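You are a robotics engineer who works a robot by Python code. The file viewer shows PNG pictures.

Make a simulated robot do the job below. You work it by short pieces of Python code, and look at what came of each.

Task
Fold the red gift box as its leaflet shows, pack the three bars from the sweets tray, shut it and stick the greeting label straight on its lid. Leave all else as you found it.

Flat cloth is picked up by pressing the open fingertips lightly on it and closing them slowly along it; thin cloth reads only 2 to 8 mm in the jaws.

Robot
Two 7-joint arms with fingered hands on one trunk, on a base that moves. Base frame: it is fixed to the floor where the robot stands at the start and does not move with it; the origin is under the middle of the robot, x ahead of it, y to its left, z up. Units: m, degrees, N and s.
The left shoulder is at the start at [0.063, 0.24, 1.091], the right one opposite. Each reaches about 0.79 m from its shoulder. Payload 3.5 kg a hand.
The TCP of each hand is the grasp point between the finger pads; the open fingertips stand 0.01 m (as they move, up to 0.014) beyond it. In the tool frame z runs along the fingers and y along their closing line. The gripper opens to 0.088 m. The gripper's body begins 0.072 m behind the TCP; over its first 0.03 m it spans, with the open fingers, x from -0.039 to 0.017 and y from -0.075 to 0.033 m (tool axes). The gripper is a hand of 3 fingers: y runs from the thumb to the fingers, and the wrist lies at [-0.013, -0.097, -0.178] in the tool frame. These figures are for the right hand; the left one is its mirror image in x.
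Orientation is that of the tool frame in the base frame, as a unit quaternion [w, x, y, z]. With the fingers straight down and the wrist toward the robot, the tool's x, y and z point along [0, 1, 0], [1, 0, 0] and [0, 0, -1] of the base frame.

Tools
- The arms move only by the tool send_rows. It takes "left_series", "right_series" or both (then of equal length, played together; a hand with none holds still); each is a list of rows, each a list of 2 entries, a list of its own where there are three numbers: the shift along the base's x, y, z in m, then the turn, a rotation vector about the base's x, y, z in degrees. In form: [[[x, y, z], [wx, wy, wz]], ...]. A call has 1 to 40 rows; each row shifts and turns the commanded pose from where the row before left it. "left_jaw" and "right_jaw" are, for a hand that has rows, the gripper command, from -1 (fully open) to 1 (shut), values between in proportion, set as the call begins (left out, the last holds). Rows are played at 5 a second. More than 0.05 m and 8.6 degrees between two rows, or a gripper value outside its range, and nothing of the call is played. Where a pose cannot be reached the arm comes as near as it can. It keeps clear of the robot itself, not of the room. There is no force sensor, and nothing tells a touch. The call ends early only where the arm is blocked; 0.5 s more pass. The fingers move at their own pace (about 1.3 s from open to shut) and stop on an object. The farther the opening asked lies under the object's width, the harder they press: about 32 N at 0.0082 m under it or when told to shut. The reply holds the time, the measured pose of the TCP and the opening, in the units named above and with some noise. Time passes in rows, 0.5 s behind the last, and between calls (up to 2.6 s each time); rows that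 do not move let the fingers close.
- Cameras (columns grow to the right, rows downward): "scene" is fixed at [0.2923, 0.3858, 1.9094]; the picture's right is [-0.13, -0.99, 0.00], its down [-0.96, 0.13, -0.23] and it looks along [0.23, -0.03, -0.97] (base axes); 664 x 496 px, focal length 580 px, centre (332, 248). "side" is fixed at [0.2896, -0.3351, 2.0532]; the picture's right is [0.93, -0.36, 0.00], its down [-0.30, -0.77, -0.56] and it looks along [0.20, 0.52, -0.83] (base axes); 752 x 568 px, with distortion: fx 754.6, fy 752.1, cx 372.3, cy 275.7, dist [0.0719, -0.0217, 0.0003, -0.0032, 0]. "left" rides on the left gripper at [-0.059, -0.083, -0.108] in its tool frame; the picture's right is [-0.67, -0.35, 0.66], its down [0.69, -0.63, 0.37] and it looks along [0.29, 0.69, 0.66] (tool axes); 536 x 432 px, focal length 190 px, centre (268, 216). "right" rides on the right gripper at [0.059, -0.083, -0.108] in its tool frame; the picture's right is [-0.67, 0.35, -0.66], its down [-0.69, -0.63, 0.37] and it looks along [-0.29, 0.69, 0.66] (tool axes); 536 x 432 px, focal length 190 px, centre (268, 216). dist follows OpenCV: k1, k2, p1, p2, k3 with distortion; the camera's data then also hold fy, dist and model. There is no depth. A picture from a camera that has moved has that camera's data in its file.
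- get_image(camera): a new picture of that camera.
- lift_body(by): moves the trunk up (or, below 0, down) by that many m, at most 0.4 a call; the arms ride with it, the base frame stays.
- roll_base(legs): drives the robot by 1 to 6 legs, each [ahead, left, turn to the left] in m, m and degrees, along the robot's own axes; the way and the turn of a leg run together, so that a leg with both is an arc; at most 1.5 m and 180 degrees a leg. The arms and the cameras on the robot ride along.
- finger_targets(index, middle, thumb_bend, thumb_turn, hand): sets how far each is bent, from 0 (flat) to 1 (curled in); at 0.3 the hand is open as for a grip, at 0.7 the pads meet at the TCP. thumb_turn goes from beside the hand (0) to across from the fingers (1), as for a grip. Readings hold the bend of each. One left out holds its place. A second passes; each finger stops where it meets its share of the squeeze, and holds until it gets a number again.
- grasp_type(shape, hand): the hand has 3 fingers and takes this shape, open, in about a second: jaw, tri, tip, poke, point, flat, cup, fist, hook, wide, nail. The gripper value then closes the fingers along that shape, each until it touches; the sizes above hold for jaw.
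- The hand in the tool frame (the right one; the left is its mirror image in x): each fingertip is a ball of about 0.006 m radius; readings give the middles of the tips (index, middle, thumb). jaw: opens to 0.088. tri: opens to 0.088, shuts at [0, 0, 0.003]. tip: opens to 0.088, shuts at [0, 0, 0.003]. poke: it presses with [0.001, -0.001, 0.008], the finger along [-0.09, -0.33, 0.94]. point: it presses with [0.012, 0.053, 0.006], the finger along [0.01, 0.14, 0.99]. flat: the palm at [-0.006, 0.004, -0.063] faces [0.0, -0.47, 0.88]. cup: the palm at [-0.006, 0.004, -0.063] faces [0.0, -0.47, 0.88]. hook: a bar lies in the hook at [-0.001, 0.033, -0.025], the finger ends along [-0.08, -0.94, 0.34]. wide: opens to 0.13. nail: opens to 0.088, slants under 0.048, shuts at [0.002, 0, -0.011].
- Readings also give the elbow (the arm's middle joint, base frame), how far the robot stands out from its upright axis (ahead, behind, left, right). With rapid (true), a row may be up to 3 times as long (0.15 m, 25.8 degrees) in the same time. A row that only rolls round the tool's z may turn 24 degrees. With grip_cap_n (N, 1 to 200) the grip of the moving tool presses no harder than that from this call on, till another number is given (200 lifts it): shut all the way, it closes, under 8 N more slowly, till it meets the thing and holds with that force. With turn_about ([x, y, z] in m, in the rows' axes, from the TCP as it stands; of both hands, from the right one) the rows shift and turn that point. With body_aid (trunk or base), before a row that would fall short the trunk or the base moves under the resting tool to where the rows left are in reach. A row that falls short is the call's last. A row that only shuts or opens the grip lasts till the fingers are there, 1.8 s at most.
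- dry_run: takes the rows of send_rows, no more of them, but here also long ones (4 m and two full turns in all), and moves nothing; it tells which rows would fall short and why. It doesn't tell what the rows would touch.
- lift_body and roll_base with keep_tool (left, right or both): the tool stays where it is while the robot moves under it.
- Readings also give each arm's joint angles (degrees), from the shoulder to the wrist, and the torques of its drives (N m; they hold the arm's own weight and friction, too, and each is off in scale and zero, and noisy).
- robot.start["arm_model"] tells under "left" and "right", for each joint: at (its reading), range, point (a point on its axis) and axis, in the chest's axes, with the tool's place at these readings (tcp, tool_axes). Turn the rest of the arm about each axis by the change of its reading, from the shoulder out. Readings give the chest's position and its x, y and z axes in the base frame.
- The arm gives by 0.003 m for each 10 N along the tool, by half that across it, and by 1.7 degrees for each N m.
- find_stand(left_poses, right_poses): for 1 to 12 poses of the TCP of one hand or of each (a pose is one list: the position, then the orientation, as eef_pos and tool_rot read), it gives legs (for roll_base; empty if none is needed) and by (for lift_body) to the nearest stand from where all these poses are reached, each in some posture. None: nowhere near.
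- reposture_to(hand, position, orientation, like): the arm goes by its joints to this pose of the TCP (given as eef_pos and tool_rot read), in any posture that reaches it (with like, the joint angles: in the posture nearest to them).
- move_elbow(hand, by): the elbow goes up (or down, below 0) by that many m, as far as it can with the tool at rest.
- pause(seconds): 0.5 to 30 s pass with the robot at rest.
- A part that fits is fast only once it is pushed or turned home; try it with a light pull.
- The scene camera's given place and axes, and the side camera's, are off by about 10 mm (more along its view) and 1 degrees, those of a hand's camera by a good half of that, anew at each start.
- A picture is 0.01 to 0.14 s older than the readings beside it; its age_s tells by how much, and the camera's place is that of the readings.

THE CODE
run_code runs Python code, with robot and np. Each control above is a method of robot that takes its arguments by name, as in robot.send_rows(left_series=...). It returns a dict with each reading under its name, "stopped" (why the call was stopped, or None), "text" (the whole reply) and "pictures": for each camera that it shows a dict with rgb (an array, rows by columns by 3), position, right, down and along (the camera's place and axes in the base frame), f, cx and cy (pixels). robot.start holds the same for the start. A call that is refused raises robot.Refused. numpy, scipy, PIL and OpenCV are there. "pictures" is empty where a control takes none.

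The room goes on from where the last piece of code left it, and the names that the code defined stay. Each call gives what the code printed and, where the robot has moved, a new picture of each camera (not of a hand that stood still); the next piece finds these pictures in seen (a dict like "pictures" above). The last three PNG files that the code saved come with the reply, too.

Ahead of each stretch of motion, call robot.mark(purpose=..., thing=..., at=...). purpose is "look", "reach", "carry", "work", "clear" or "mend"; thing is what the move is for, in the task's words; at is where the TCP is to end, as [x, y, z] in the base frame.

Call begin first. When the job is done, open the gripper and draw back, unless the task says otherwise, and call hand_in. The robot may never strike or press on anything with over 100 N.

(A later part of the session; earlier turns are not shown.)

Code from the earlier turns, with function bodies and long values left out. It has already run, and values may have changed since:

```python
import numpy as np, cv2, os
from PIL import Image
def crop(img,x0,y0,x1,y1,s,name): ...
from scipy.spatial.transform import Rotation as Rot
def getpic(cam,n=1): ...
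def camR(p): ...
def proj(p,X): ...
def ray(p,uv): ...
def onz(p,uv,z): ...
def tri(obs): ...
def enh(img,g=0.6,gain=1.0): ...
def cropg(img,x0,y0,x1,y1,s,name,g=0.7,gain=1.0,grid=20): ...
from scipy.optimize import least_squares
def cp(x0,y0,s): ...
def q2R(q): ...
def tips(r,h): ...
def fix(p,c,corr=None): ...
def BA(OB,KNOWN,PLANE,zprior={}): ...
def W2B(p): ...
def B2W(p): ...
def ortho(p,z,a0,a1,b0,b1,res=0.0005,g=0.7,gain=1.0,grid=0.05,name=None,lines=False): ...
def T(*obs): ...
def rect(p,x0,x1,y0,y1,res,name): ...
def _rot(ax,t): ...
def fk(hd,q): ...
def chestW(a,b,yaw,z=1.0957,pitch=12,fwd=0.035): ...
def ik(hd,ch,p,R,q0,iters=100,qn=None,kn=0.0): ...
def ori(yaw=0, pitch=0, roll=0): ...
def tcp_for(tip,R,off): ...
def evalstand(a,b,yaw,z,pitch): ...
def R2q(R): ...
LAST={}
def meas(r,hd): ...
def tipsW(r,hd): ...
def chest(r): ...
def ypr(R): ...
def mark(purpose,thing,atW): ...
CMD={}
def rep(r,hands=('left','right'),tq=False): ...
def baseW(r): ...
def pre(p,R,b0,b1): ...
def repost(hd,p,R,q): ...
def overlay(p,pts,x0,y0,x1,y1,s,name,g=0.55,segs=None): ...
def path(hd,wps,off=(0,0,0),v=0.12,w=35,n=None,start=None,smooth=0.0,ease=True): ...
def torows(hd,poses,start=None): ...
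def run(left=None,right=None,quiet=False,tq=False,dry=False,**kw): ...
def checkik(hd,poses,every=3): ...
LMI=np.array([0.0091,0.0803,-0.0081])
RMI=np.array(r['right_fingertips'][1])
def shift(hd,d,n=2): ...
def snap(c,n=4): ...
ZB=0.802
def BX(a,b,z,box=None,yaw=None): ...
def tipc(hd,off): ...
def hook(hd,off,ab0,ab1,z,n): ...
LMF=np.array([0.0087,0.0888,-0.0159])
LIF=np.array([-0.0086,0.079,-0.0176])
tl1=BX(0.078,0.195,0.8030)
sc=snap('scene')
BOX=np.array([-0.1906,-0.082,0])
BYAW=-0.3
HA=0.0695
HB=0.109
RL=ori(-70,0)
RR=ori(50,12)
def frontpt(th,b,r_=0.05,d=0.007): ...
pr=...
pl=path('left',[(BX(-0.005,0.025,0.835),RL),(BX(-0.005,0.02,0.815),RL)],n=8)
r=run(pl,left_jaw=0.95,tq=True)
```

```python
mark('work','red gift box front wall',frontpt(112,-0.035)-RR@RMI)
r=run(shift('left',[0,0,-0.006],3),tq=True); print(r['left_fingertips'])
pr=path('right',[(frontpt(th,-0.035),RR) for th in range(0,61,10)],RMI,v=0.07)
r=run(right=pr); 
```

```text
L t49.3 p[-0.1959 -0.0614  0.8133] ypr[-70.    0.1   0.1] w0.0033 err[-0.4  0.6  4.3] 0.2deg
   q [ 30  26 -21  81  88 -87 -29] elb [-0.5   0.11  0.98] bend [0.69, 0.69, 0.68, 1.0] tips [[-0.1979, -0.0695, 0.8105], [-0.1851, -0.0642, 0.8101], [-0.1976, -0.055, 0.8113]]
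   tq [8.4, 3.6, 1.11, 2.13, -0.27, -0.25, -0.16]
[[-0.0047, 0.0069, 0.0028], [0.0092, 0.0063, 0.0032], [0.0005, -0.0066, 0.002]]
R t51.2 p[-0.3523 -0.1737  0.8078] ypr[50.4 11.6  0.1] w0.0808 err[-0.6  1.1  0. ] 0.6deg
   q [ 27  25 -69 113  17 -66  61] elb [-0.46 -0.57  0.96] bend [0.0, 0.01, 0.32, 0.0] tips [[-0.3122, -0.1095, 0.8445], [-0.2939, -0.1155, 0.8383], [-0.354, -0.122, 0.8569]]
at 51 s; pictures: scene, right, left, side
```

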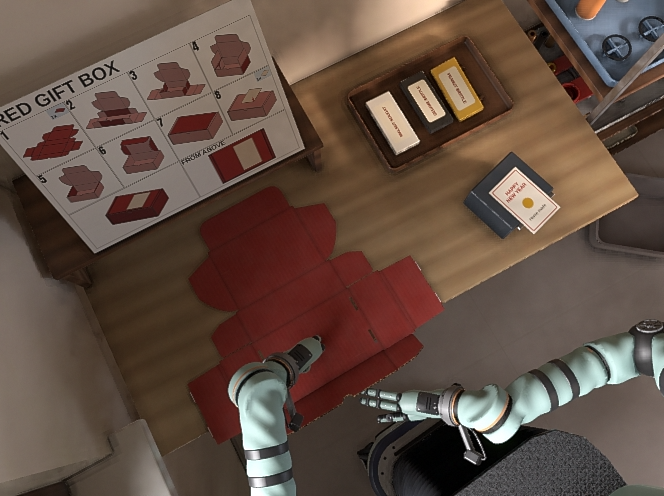

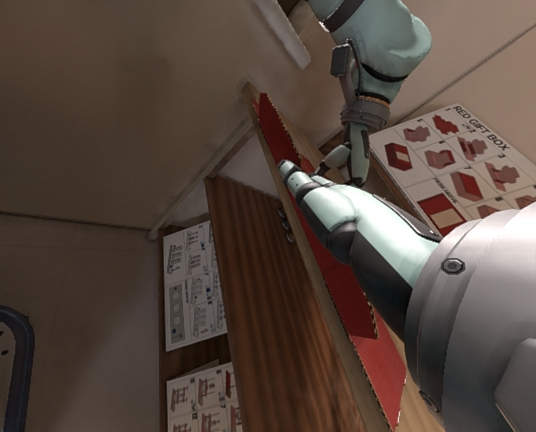

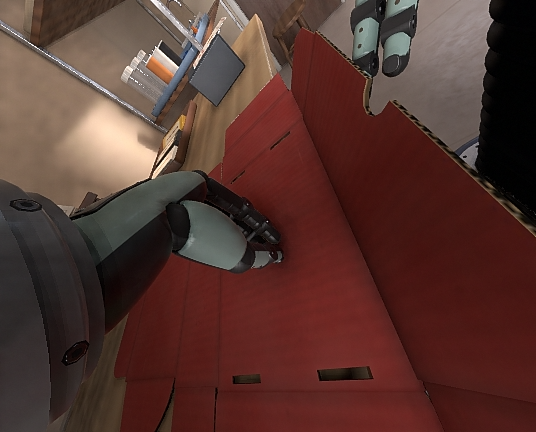

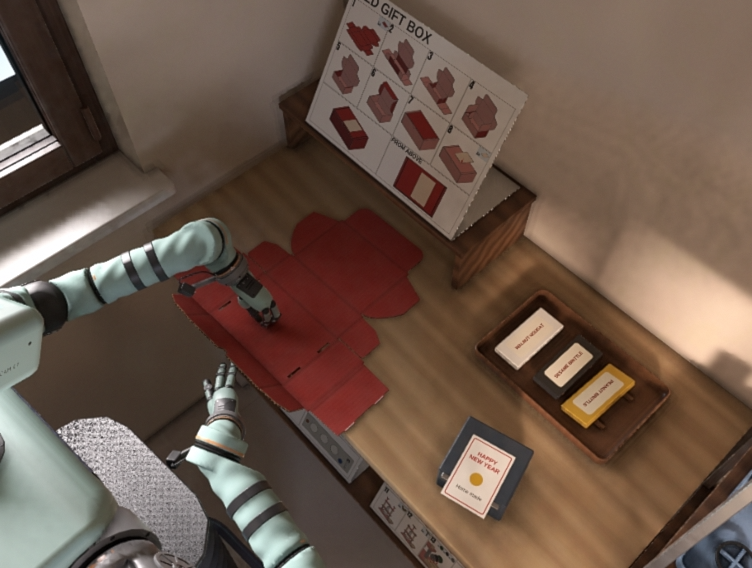

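```python
def mir(P): return [(a,-b) for a,b in P]
ear=[(0.073,0.105),(0.075,0.170),(0.119,0.170),(0.132,0.145),(0.134,0.105)]
dust=[(0.140,0.097),(0.145,0.117),(0.165,0.139),(0.195,0.157),(0.246,0.157),(0.265,0.097)]
PAN={ # name:(parent, hinge point, axis (fold-up positive), polygon)
'floor':(None,None,None,[(-HA,-HB),(-HA,HB),(HA,HB),(HA,-HB)]),
'F':('floor',(-HA,0),(0,1,0),[(-HA,-.105),(-.137,-.105),(-.137,-.011),(-.126,0),(-.137,.011),(-.137,.105),(-HA,.105)]),
'B':('floor',(HA,0),(0,-1,0),[(HA,-.105),(.1385,-.105),(.1385,.105),(HA,.105)]),
'FL':('F',(0,.105),(1,0,0),[(-a,b) for a,b in ear]),'FR':('F',(0,-.105),(-1,0,0),[(-a,-b) for a,b in ear]),
'BL':('B',(0,.105),(1,0,0),ear),'BR':('B',(0,-.105),(-1,0,0),mir(ear)),
'lid':('B',(.1385,0),(0,-1,0),[(.1385,-.097),(.2735,-.097),(.2735,.097),(.1385,.097)]),
'DL':('lid',(0,.097),(1,0,0),dust),'DR':('lid',(0,-.097),(-1,0,0),mir(dust)),
'T':('lid',(.2735,0),(0,-1,0),[(.2735,-.093),(.317,-.093),(.330,-.088),(.335,-.075),(.335,.075),(.330,.088),(.317,.093),(.2735,.093)])}
for sd,sg in (('L',1),('R',-1)):
    PAN['O'+sd]=('floor',(0,sg*HB),(sg,0,0),[(-.07,sg*HB),(-.07,sg*.177),(.07,sg*.177),(.07,sg*HB)])
    PAN['S'+sd]=('O'+sd,(0,sg*.177),(sg,0,0),[(-.066,sg*.177),(-.066,sg*.183),(.066,sg*.183),(.066,sg*.177)])
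    PAN['I'+sd]=('S'+sd,(0,sg*.183),(sg,0,0),[(-.066,sg*.183),(-.0633,sg*.2495),(.0633,sg*.2495),(.066,sg*.183)])
ST=dict(a=-0.1906,b=-0.082,z=ZB,yaw=-0.3,tp=0,tr=0,**{k:0. for k in PAN if k!='floor'})
def ptf(st,n):
    if n=='floor': return Rot.from_euler('ZYX',[st['yaw'],-st['tp'],st['tr']],degrees=True).as_matrix(),np.array([st['a'],st['b'],st['z']])
    par,hp,ax,_=PAN[n]; R,t=ptf(st,par); Ri=_rot(np.array(ax,float),np.radians(st[n])); hp=np.array([hp[0],hp[1],0])
    return R@Ri,R@(hp-Ri@hp)+t
def PW(n,a,b,d=0,st=None):
    R,t=ptf(st or ST,n); return R@np.array([a,b,d])+t
def segs(st=None,only=None):
    out=[]
    for n in (only or PAN):
        P_=[W2B(PW(n,a,b,0,st)) for a,b in PAN[n][3]]; out+=[(P_[i],P_[(i+1)%len(P_)]) for i in range(len(P_))]
    return out
VIEW={}
def show(cam,box=None,s=3,name='a.png',g=0.55,model=True,only=None,n=3,pts=(),new=True):
    p=snap(cam,n) if new else VIEW[cam][0]
    if box is None:
        u=proj(p,np.array([x for sg_ in segs() for x in sg_])); H,Wd=p['rgb'].shape[:2]
        box=(int(max(0,u[:,0].min()-15)),int(max(0,u[:,1].min()-15)),int(min(Wd,u[:,0].max()+15)),int(min(H,u[:,1].max()+15)))
    a=overlay(p,[W2B(x) for x in pts],*box,s,None,g=g)
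    if model:
        b=overlay(p,[W2B(x) for x in pts],*box,s,None,g=g,segs=segs(only=only)); a=cv2.addWeighted(a,0.55,b,0.45,0)
    if name: Image.fromarray(a).save(name)
    VIEW[cam]=(p,cp(box[0],box[1],s)); return a
def fit(obs,free,upd=True):
    """obs: (cam,(X,Y in the shown crop),panel,a,b)"""
    def res(x):
        st=dict(ST); st.update(zip(free,x))
        return np.concatenate([(proj(VIEW[c][0],W2B(PW(n,a,b,0,st)))[0]-VIEW[c][1](*uv)) for c,uv,n,a,b in obs])
    s=least_squares(res,[ST[k] for k in free],x_scale=[0.001 if k in('a','b','z') else 1 for k in free])
    print({k:round(float(v),4 if k in('a','b','z') else 1) for k,v in zip(free,s.x)},'res',np.round(s.fun,1))
    if upd: ST.update(zip(free,map(float,s.x)))
ST['F']=55
show('scene',name='a.png'); show('left',(200,0,536,432),2,'b.png'); show('side',name='c.png');
```

```text
at 51 s; pictures: a.png, b.png, c.png
```

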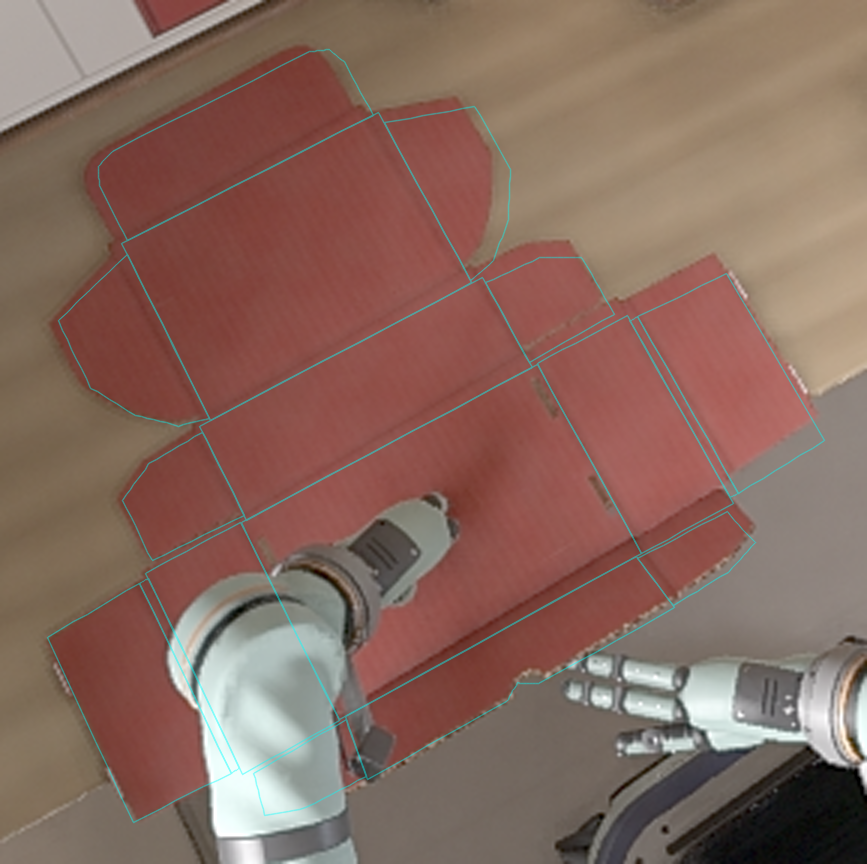

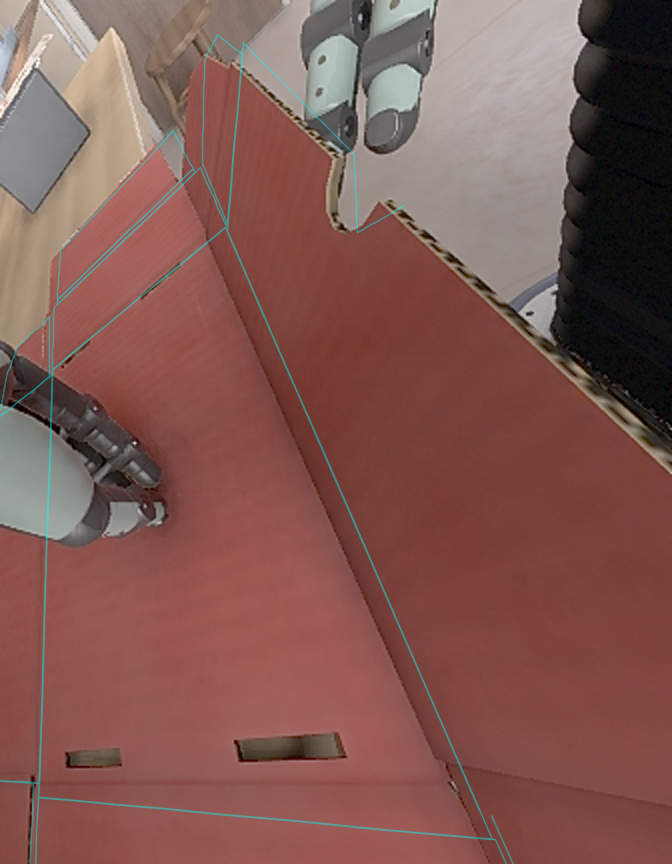

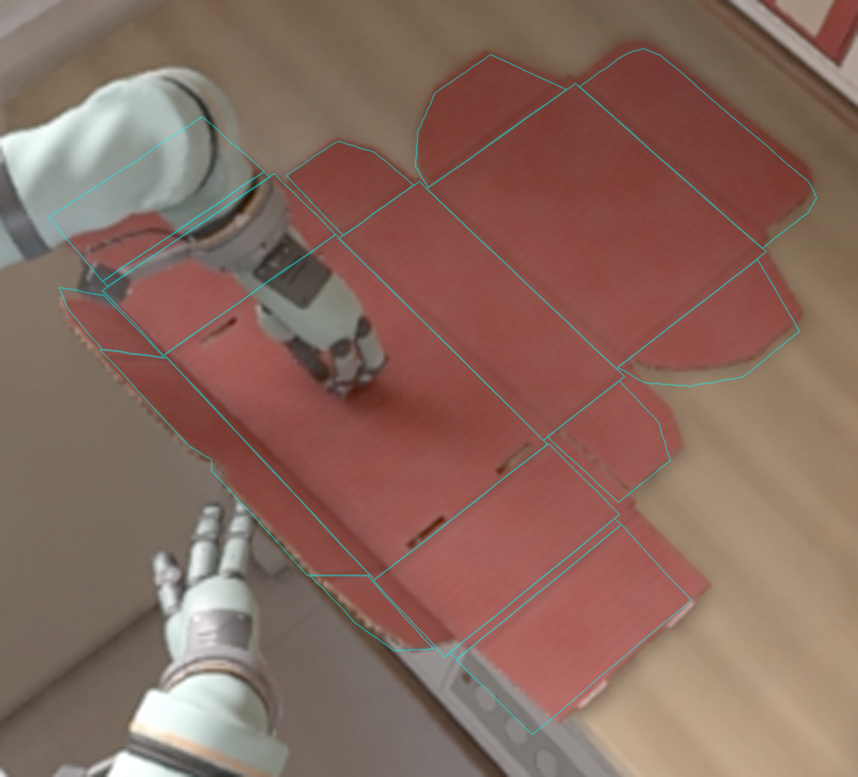

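```python
obs=[('scene',(716,254),'IR',.0633,-.2495),('scene',(817,415),'IR',-.0633,-.2495),('scene',(46,638),'IL',.0633,.2495),('scene',(136,822),'IL',-.0633,.2495),
('scene',(459,97),'DR',.246,-.157),('scene',(50,325),'DL',.246,.157),('scene',(756,527),'FR',-.119,-.170),
('side',(711,584),'IR',.0633,-.2495),('side',(556,722),'IR',-.0633,-.2495),('side',(804,315),'DR',.246,-.157),('side',(682,445),'BR',.119,-.170),
('left',(338,152),'F',-.137,-.011),('left',(384,200),'F',-.137,.011),('left',(232,62),'F',-.137,-.105),('left',(290,747),'floor',-.0363,.1025),('left',(94,758),'floor',.0363,.1025)]
fit(obs,['a','b','yaw','F'],False)
fit(obs,['a','b','z','yaw','tp','tr','F','B'])
r=LAST['r']; print(r['right_joint torques'], r['left_joint torques'])
```

```text
{'a': -0.1846, 'b': -0.0872, 'yaw': 1.9, 'F': 49.0} res [ 0.6 -0.8  1.4 -0.4  2.4  0.6  3.5 -0.5  0.5 -0.9  0.6 -0.5  1.1 -1.2
  0.4  0.9  1.4  1.3  1.1  0.5  0.9  1.1  0.1  2.2  0.4 -0.7 -0.6 -1.3
 -0.1  1.6  0.1  1.8]
{'a': -0.1846, 'b': -0.0871, 'z': 0.8019, 'yaw': 1.9, 'tp': -0.1, 'tr': 0.2, 'F': 48.9, 'B': 0.5} res [ 0.5 -0.7  1.4 -0.3  2.4  0.6  3.4 -0.4  0.5 -0.9  0.4 -0.6  1.1 -1.2
  0.4  1.1  1.5  1.5  1.1  0.3  0.9  1.2  0.   2.   0.3 -1.  -0.3 -0.9
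 -0.3  1.7 -0.   1.9]
[6.27, -0.37, 4.95, 3.57, -1.37, 0.46, 0.17] [6.45, 4.55, 0.64, 1.64, -0.48, -0.63, -0.14]
at 51 s; pictures: none, as the robot has not moved
```

```python
ST.update(z=ZB,tp=0,tr=0,B=0)
def sync():
    global BOX,BYAW
    BOX=np.array([ST['a'],ST['b'],0]); BYAW=ST['yaw']
sync()
ths=[55,65,75,85,95,105,116]
pr=path('right',[(frontpt(th,-0.028+0.035*min(1,(th-50)/40),0.049,0.006)+[0,0,0.003],RR) for th in ths],RMI,v=0.05)
pl=shift('left',[0,0,-0.005],2)
pr=[CMD['right']]*1+pr
mark('work','red gift box front wall',pr[-1][0])
r=run(pl,pr,tq=True)
ST['F']=110
show('scene',name='a.png',only=['floor','F','FL','FR','IR','IL','DR','DL']); show('left',(200,0,536,432),2,'b.png',only=['floor','F','FL','FR']);
```

```text
L t53.7 p[-0.1949 -0.0616  0.8109] ypr[-70.    0.3   0.2] w0.0032 err[0.6 0.4 6.9] 0.4deg
   q [ 31  25 -21  80  88 -87 -30] elb [-0.49  0.11  0.99] bend [0.71, 0.7, 0.68, 1.0] tips [[-0.1988, -0.0663, 0.809], [-0.1847, -0.0644, 0.809], [-0.1955, -0.0571, 0.8091]]
   tq [5.07, 3.17, -0.9, 0.37, -0.73, -0.54, -0.24]
R t53.7 p[-0.3023 -0.1394  0.8184] ypr[50.5 12.3  0.1] w0.0808 err[-3.7  0.9  0.7] 0.6deg
   q [ 35  21 -67 104  22 -62  59] elb [-0.43 -0.54  0.98] bend [0.0, 0.0, 0.32, 0.0] tips [[-0.2626, -0.0754, 0.856], [-0.2409, -0.0774, 0.8589], [-0.3044, -0.0882, 0.868]]
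   tq [5.54, 1.44, 3.76, 1.52, -0.63, 0.05, 0.2]
at 54 s; pictures: scene, right, side, a.png, b.png
```

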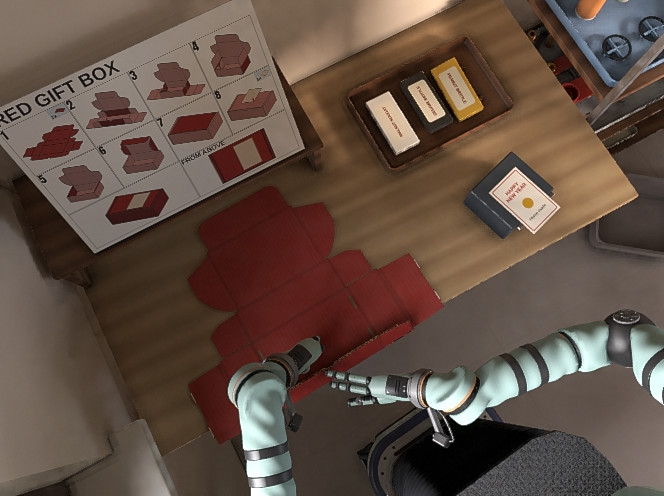

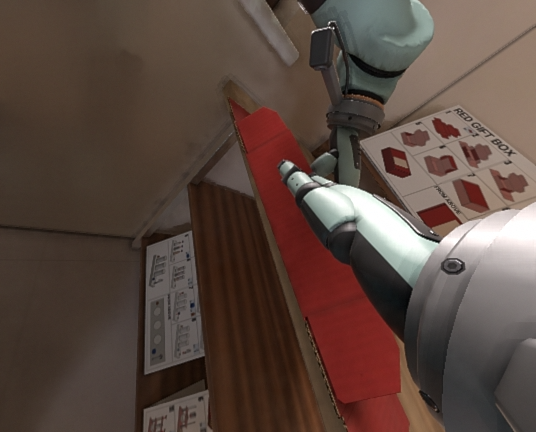

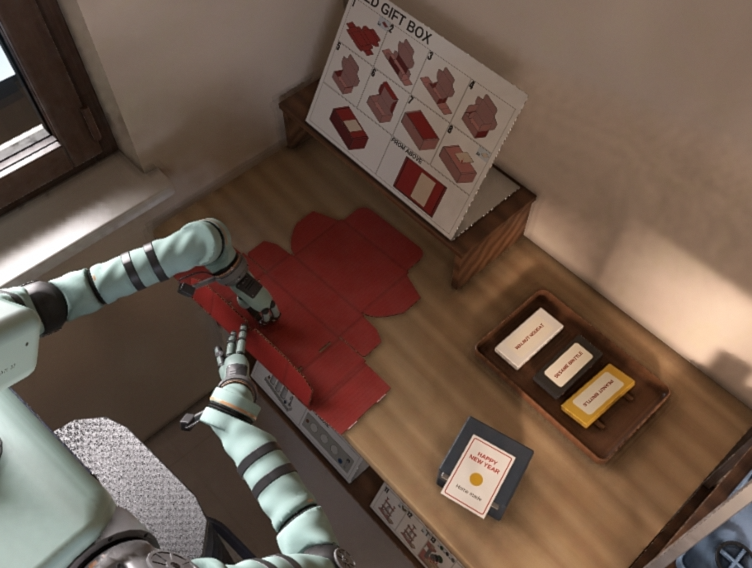

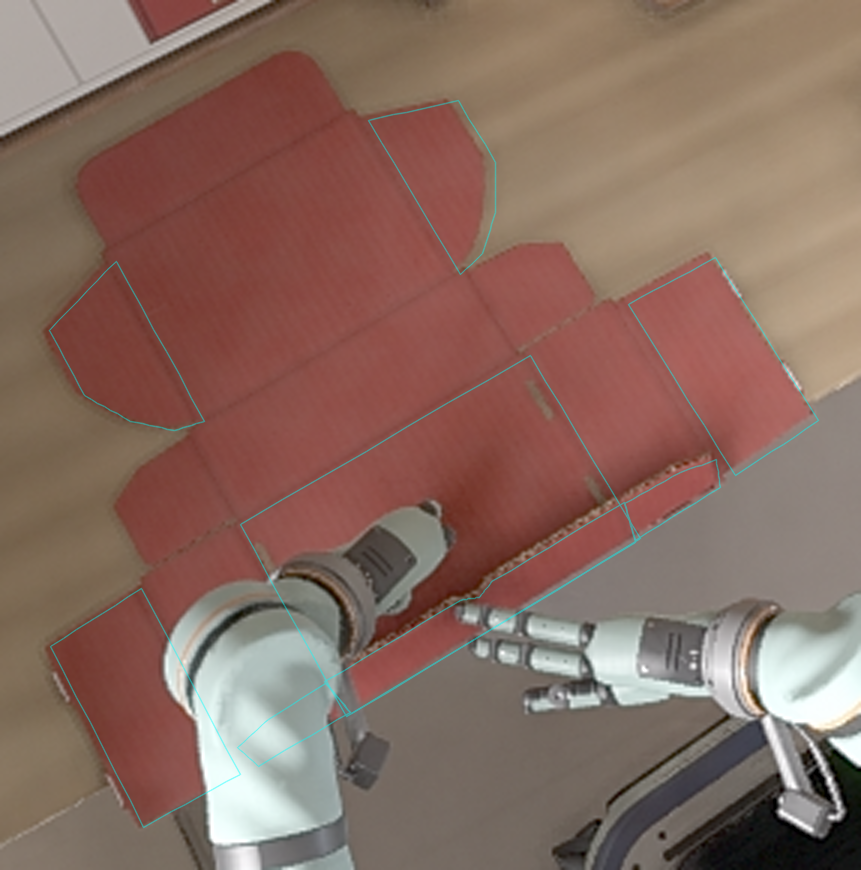

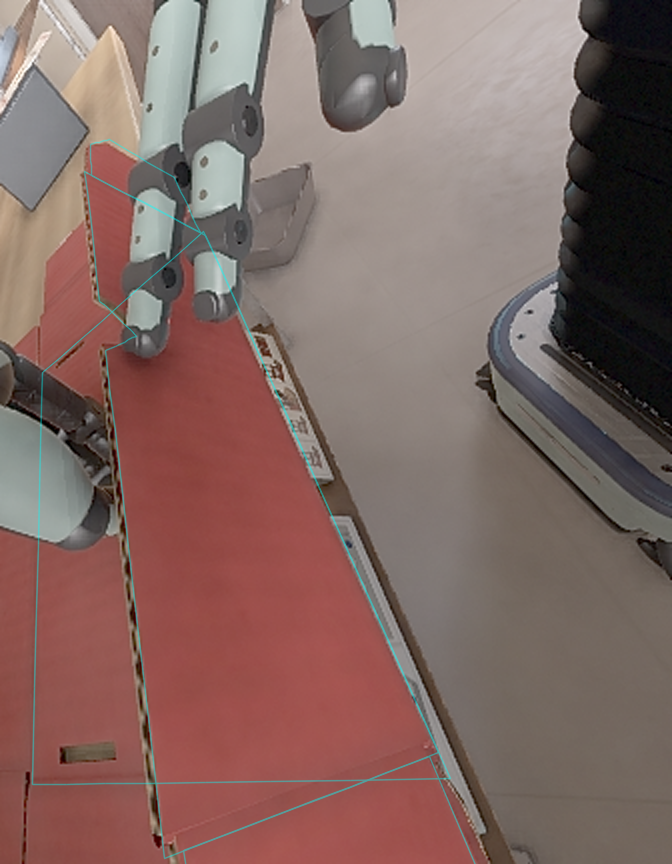

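```python
ST['F']=111
pr=path('right',[(frontpt(th,0.007,0.047,0.006),RR) for th in [100,85,70]],RMI,v=0.06)
mark('clear','red gift box front wall',pr[-1][0])
r=run(right=pr,tq=True)
ST['F']=85
show('left',(200,0,536,432),2,'b.png',only=['floor','F','FL','FR']);
```

```text
R t55.2 p[-0.3379 -0.1404  0.8103] ypr[50.2 12.  -0.1] w0.0808 err[-1.6  1.2  0.2] 0.2deg
   q [ 31  20 -69 107  18 -67  62] elb [-0.45 -0.53  0.96] bend [0.0, 0.03, 0.32, 0.0] tips [[-0.2978, -0.0764, 0.8475], [-0.2777, -0.0842, 0.8416], [-0.3397, -0.0888, 0.8595]]
   tq [5.9, -0.75, 3.63, 2.85, -0.7, 0.28, 0.06]
at 55 s; pictures: scene, right, side, b.png
```

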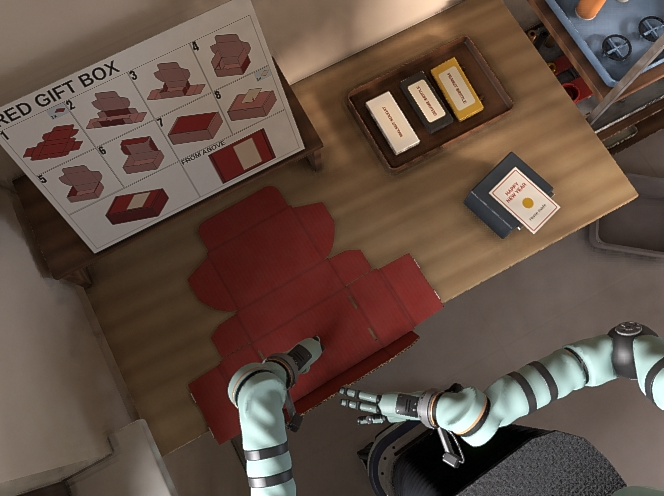

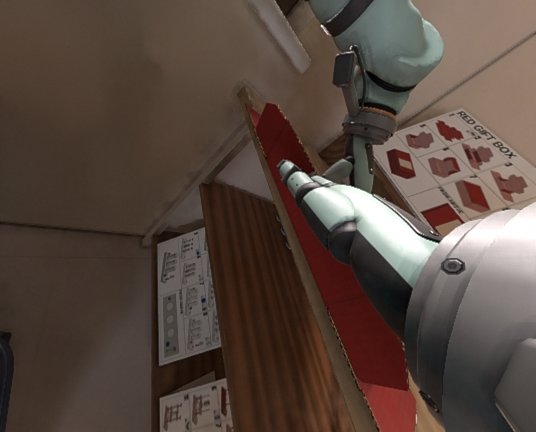

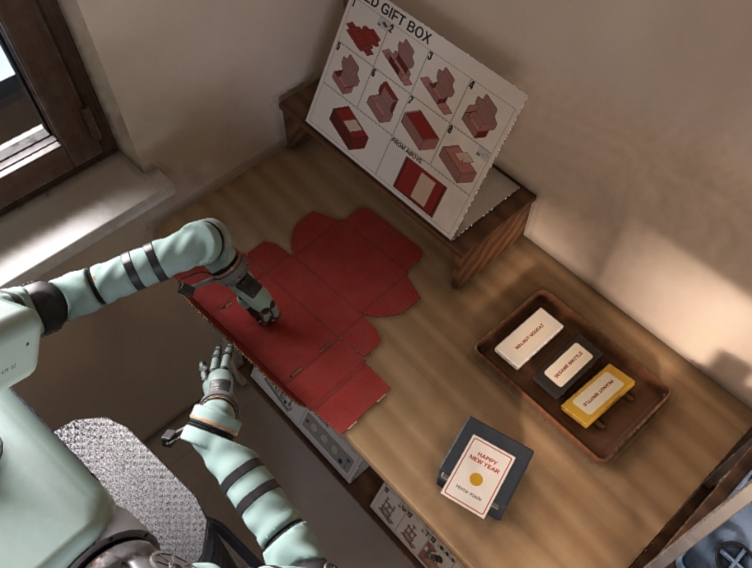

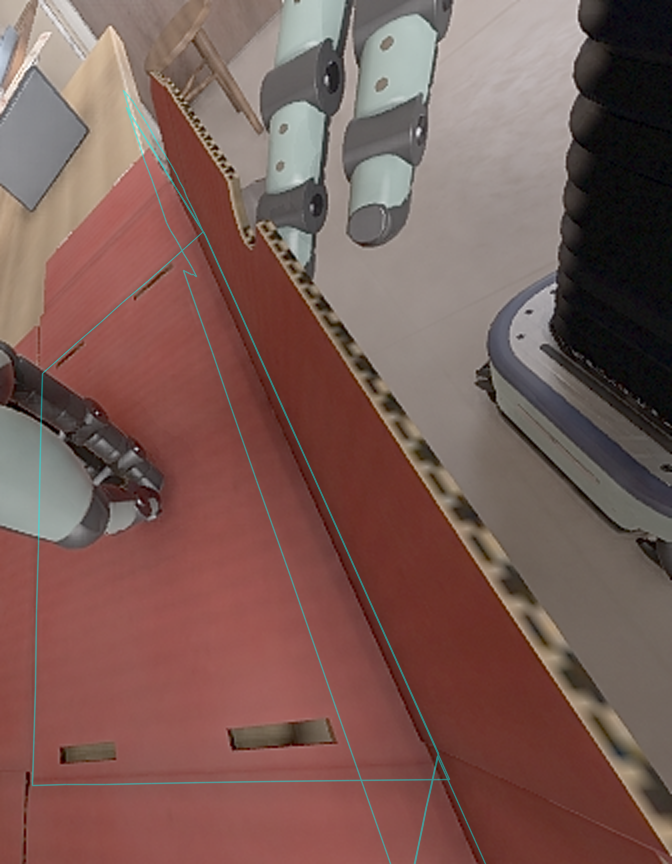

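```python
fit([('left',(226,170),'F',-.137,-.011),('left',(258,223),'F',-.137,.011),('left',(150,72),'FR',-.132,-.145),('left',(283,734),'floor',-.0363,.1025),('left',(88,752),'floor',.0363,.1025)],['a','b','F'],False)
pr=path('right',[(frontpt(th,0.007,0.047,0.006),RR) for th in [55,42]],RMI,v=0.06)
r=run(right=pr,tq=True)
ST['F']=55
show('left',(200,0,536,432),2,'b.png',only=['floor','F','FL','FR']);
```

```text
{'a': -0.1846, 'b': -0.0895, 'F': 70.1} res [ 1.1  3.6 -1.2 -1.   1.3 -3.7 -0.6  0.5  1.2 -1. ]
R t56.4 p[-0.3543 -0.1426  0.7947] ypr[50.2 12.  -0.1] w0.0808 err[-0.8 -0.5 -0.3] 0.2deg
   q [ 28  19 -71 107  14 -65  62] elb [-0.47 -0.54  0.95] bend [0.0, 0.0, 0.32, 0.0] tips [[-0.3142, -0.0787, 0.8319], [-0.2923, -0.0827, 0.8296], [-0.3561, -0.091, 0.8439]]
   tq [4.87, -0.83, 2.39, 2.81, -0.42, 0.36, 0.07]
at 56 s; pictures: scene, right, side, b.png
```

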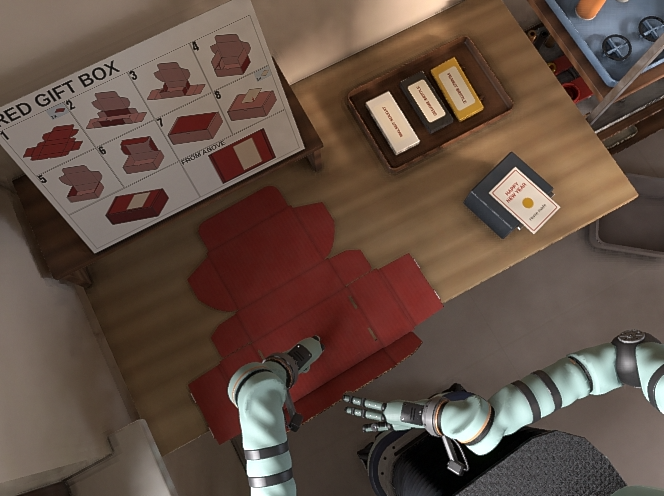

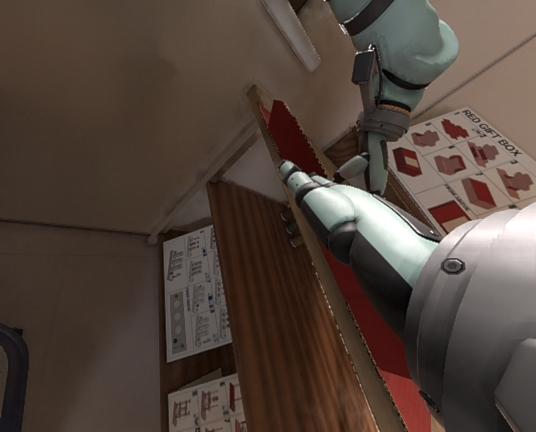

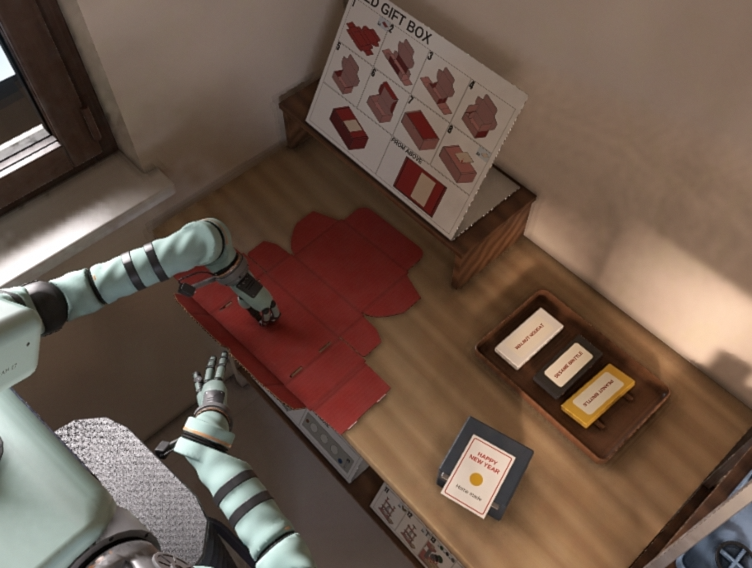

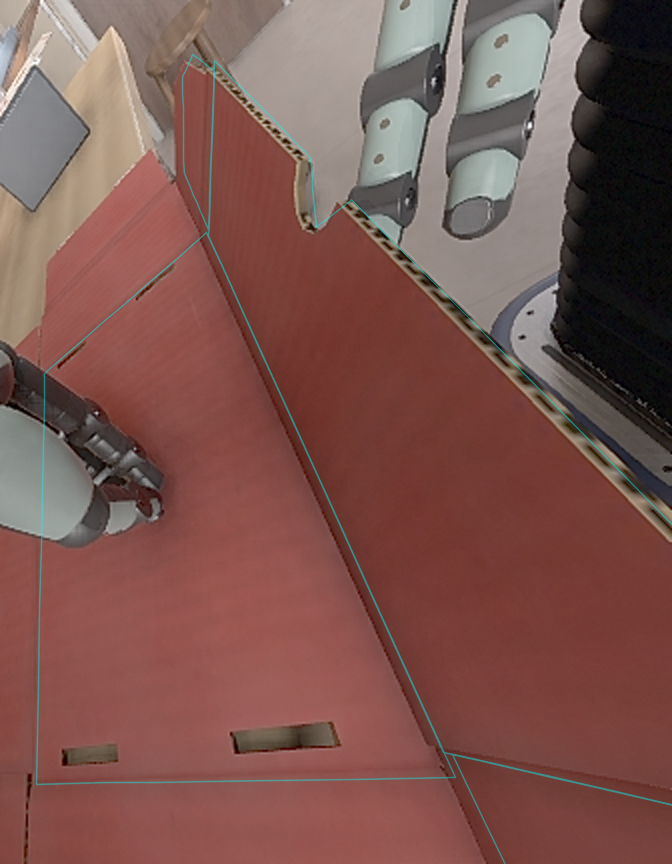

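```python
ST.update(b=-0.0885,yaw=2.4,F=57); sync()
RL=ori(-70,0)
p0=CMD['left'][0]
pl=path('left',[(p0+[0.003,0,0.016],None),(BX(0.04,0.015,0.819),None),(BX(0.042,0.015,0.803),None)],n=6,smooth=0.08)
mark('reach','red gift box floor',pl[-1][0])
r=run(pl,quiet=True)
ths=[55,65,75,85,95,105,115,125,135,148]
wp=[(frontpt(th,0.022,0.048,0.005),ori(45,12-20*max(0,(th-90)/58))) for th in ths]
pr=path('right',wp,RMI,v=0.06)
checkik('right',pr)
mark('work','red gift box front wall',pr[-1][0])
r=run(right=pr,tq=True); rep(r,['left'])
def tobox(p): return Rot.from_euler('z',-BYAW,degrees=True).apply(np.asarray(p)-BOX)
def frontang(p):
    q=tobox(p); x=-(q[0]+HA); z=q[2]-ZB; rr=np.hypot(x,z); return round(np.degrees(np.arctan2(z,x)+np.arcsin(0.007/rr)),1),round(rr,4)
print([frontang(t) for t in tipsW(r,'right')])
ST['F']=142
show('left',(200,0,536,432),2,'b.png',only=['floor','F','FL','FR']); show('scene',name='a.png',only=['floor','F','FL','FR','IR','IL','DR','DL']);
```

```text
right ik err 0.0002 margin 30 [ 42.   7. -58.  90.  48. -90.  59.] end [ 42.   7. -58.  90.  48. -90.  59.] elbow [-0.41 -0.46  0.99]
R t60.7 p[-0.2915 -0.1257  0.8314] ypr[45.8 -7.  -0.1] w0.0808 err[-4.6 -0.3  3.1] 1.3deg
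   q [ 41   8 -58  92  47 -90  59] elb [-0.41 -0.46  0.99] bend [0.0, 0.0, 0.32, 0.0] tips [[-0.241, -0.0592, 0.8422], [-0.2223, -0.0655, 0.8371], [-0.2796, -0.0641, 0.8654]]
   tq [7.47, 1.41, 4.6, 0.4, -1.6, -0.02, 0.3]
L t60.7 p[-0.1422 -0.0743  0.8132] ypr[-70.    0.1   0.3] w0.0000 err[ 1.1 -2.5 10.2] 0.3deg
   q [ 41  21 -21  62  88 -84 -37] elb [-0.44  0.08  1.01] bend [0.69, 0.69, 0.7, 1.0] tips [[-0.1454, -0.0818, 0.8093], [-0.1314, -0.0777, 0.8107], [-0.1424, -0.0676, 0.8103]]
[(np.float64(119.1), np.float64(0.0427)), (np.float64(141.4), np.float64(0.0481)), (np.float64(74.9), np.float64(0.0679))]
at 61 s; pictures: scene, right, left, side, b.png, a.png
```

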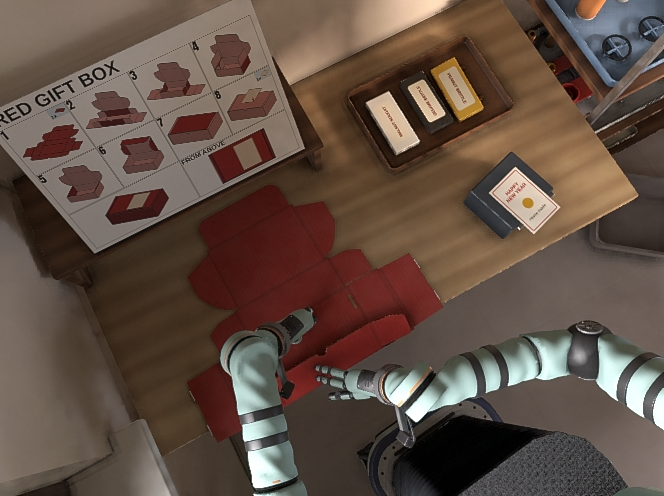

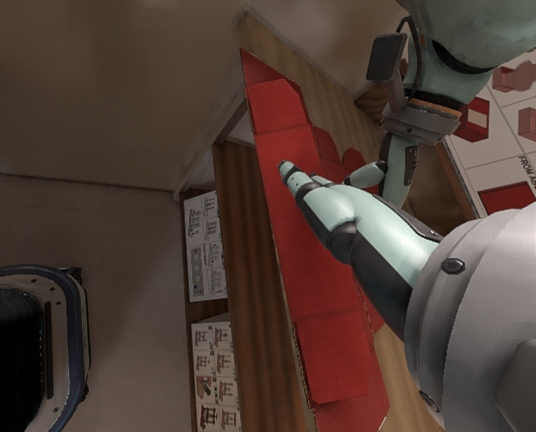

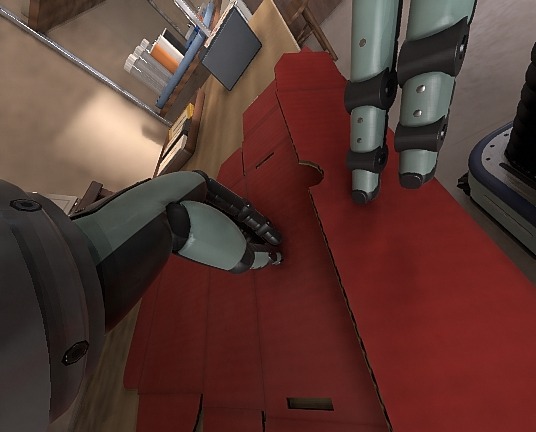

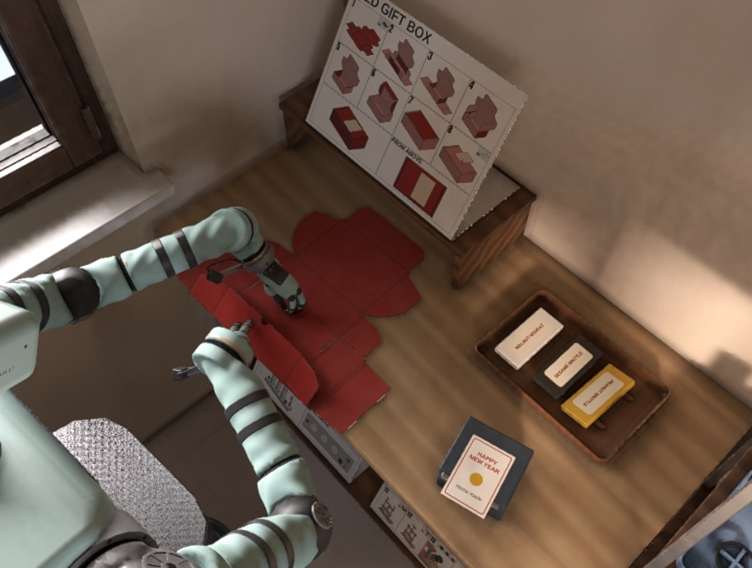

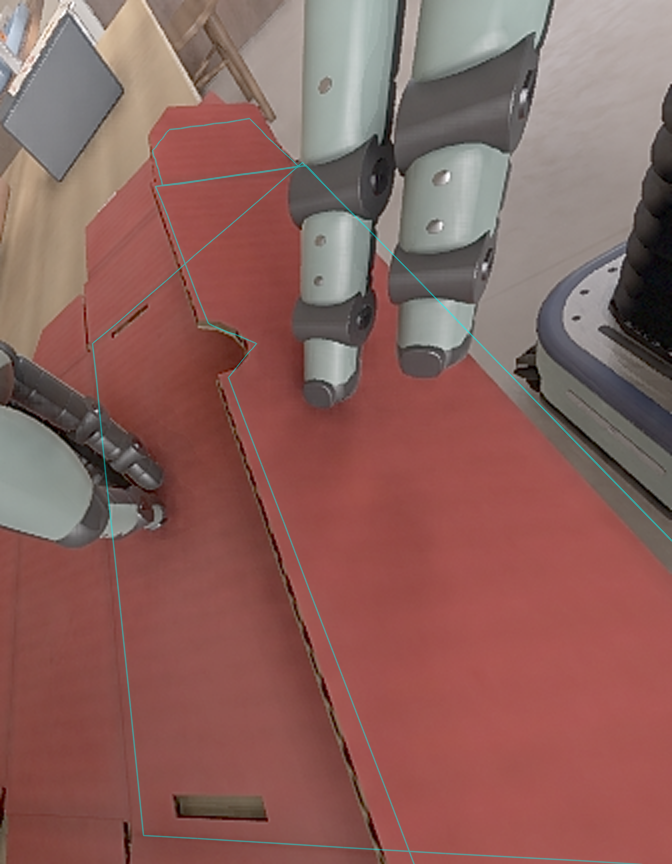

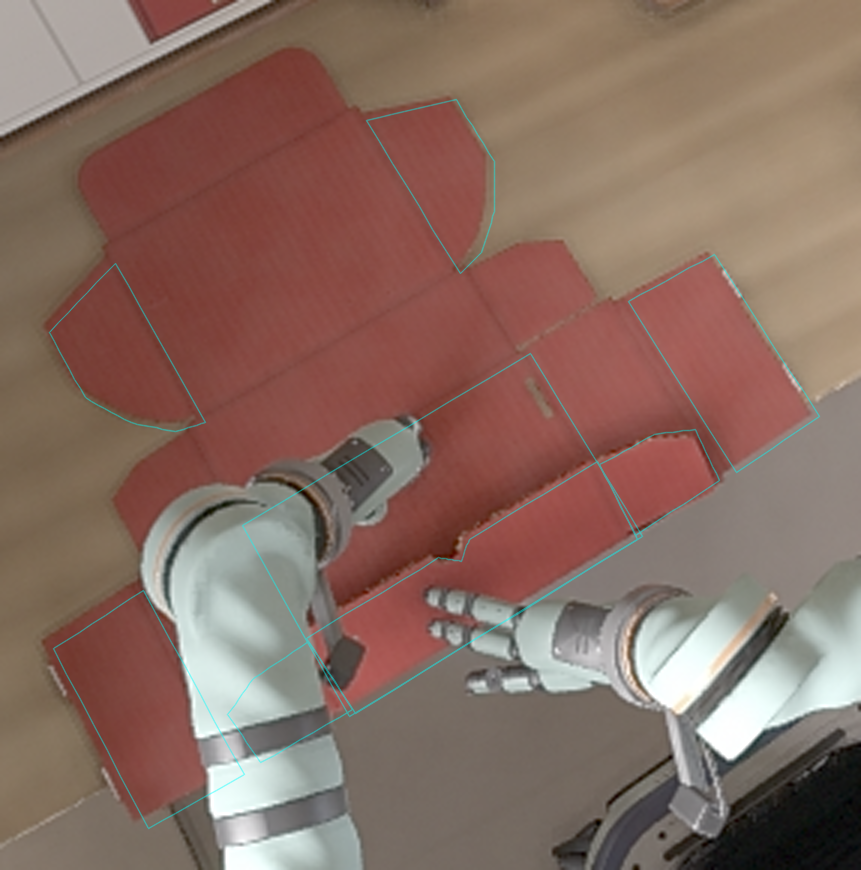

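```python
ST.update(a=-0.183,b=-0.087); sync()
wp=[(frontpt(th,0.022,0.050,0.005),ori(45,-12)) for th in [158,168,176]]
pr=path('right',wp,RMI,v=0.04)
mark('work','red gift box front wall',pr[-1][0])
r=run(right=pr,tq=True); print([frontang(t) for t in tipsW(r,'right')])
ST['F']=163
show('left',(200,0,536,432),2,'a.png',only=['floor','F','FL','FR'])
wp=[(frontpt(th,0.022,0.052,0.008),ori(45,-12+12*min(1,(165-th)/60))) for th in [160,140,120,100,80,66]]
pr=path('right',wp,RMI,v=0.10)
mark('clear','red gift box front wall',pr[-1][0])
r=run(right=pr,tq=True); print([frontang(t) for t in tipsW(r,'right')])
ST['F']=85
show('left',(200,0,536,432),2,'b.png',only=['floor','F','FL','FR']);
```

```text
R t62.2 p[-0.2787 -0.1214  0.8229] ypr[46.  -8.4 -0.2] w0.0808 err[-4.9  2.   9.5] 3.8deg
   q [ 43   7 -57  87  48 -88  56] elb [-0.4  -0.45  0.99] bend [0.0, 0.0, 0.32, 0.0] tips [[-0.2283, -0.0546, 0.8316], [-0.2046, -0.0551, 0.8344], [-0.2665, -0.0592, 0.8556]]
   tq [4.76, 4.2, 2.84, -2.6, -1.5, -0.73, 0.44]
[(np.float64(141.1), np.float64(0.0392)), (np.float64(153.5), np.float64(0.0589)), (np.float64(83.9), np.float64(0.0551))]
R t64.9 p[-0.3519 -0.1253  0.8277] ypr[44.9  0.  -0.2] w0.0808 err[-1.2  0.4 -2.7] 0.2deg
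   q [ 32  10 -64 106  34 -92  67] elb [-0.45 -0.48  0.96] bend [0.0, 0.0, 0.32, 0.0] tips [[-0.3018, -0.061, 0.8485], [-0.2824, -0.0692, 0.8436], [-0.3423, -0.0671, 0.8678]]
   tq [4.96, -1.52, 2.42, 2.88, -0.43, 0.29, 0.05]
[(np.float64(50.0), np.float64(0.0669)), (np.float64(63.0), np.float64(0.0507)), (np.float64(40.1), np.float64(0.1106))]
at 65 s; pictures: scene, right, side, a.png, b.png
```

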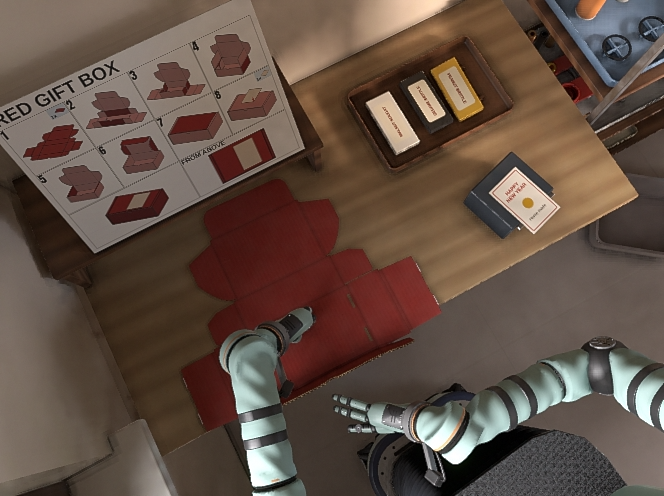

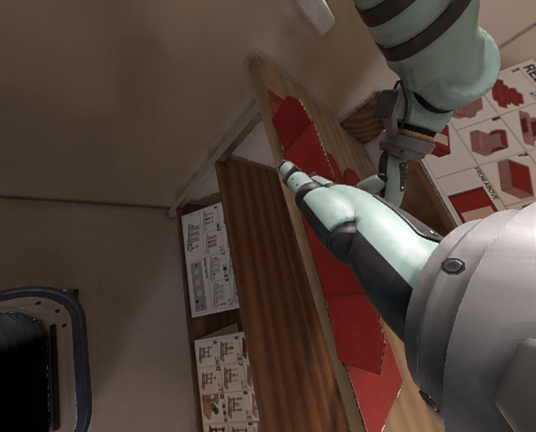

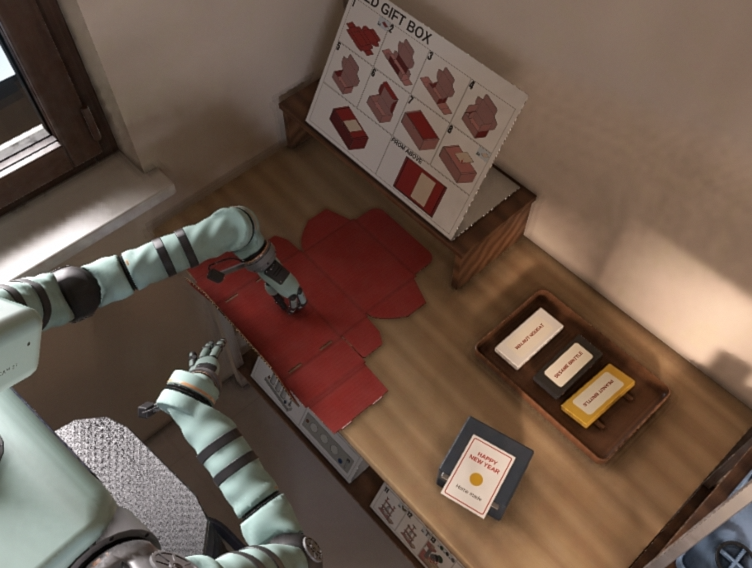

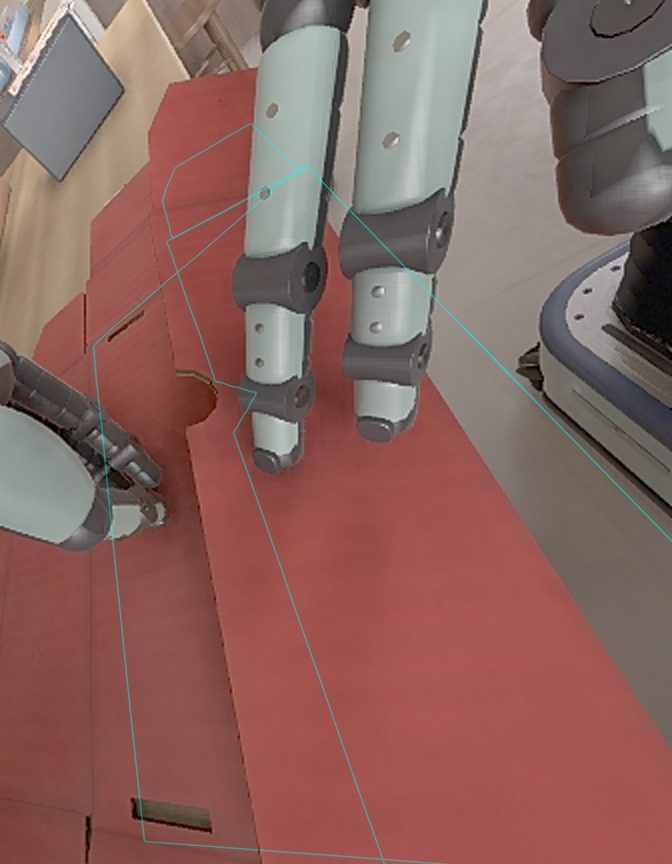

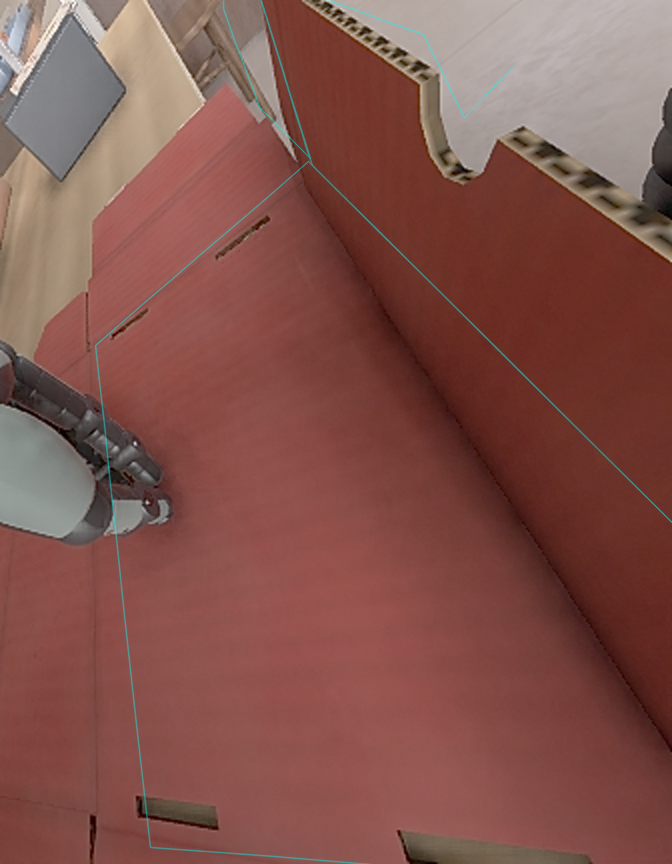

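```python
ST.update(a=-0.173,b=-0.085,yaw=-1.5)
show('scene',name='a.png',only=['floor','F','FL','FR','IR','IL','DR','DL']); show('side',name='b.png',s=3,only=['floor','F','FL','FR','IR','IL','DR','DL']);
```

```text
at 65 s; pictures: a.png, b.png
```

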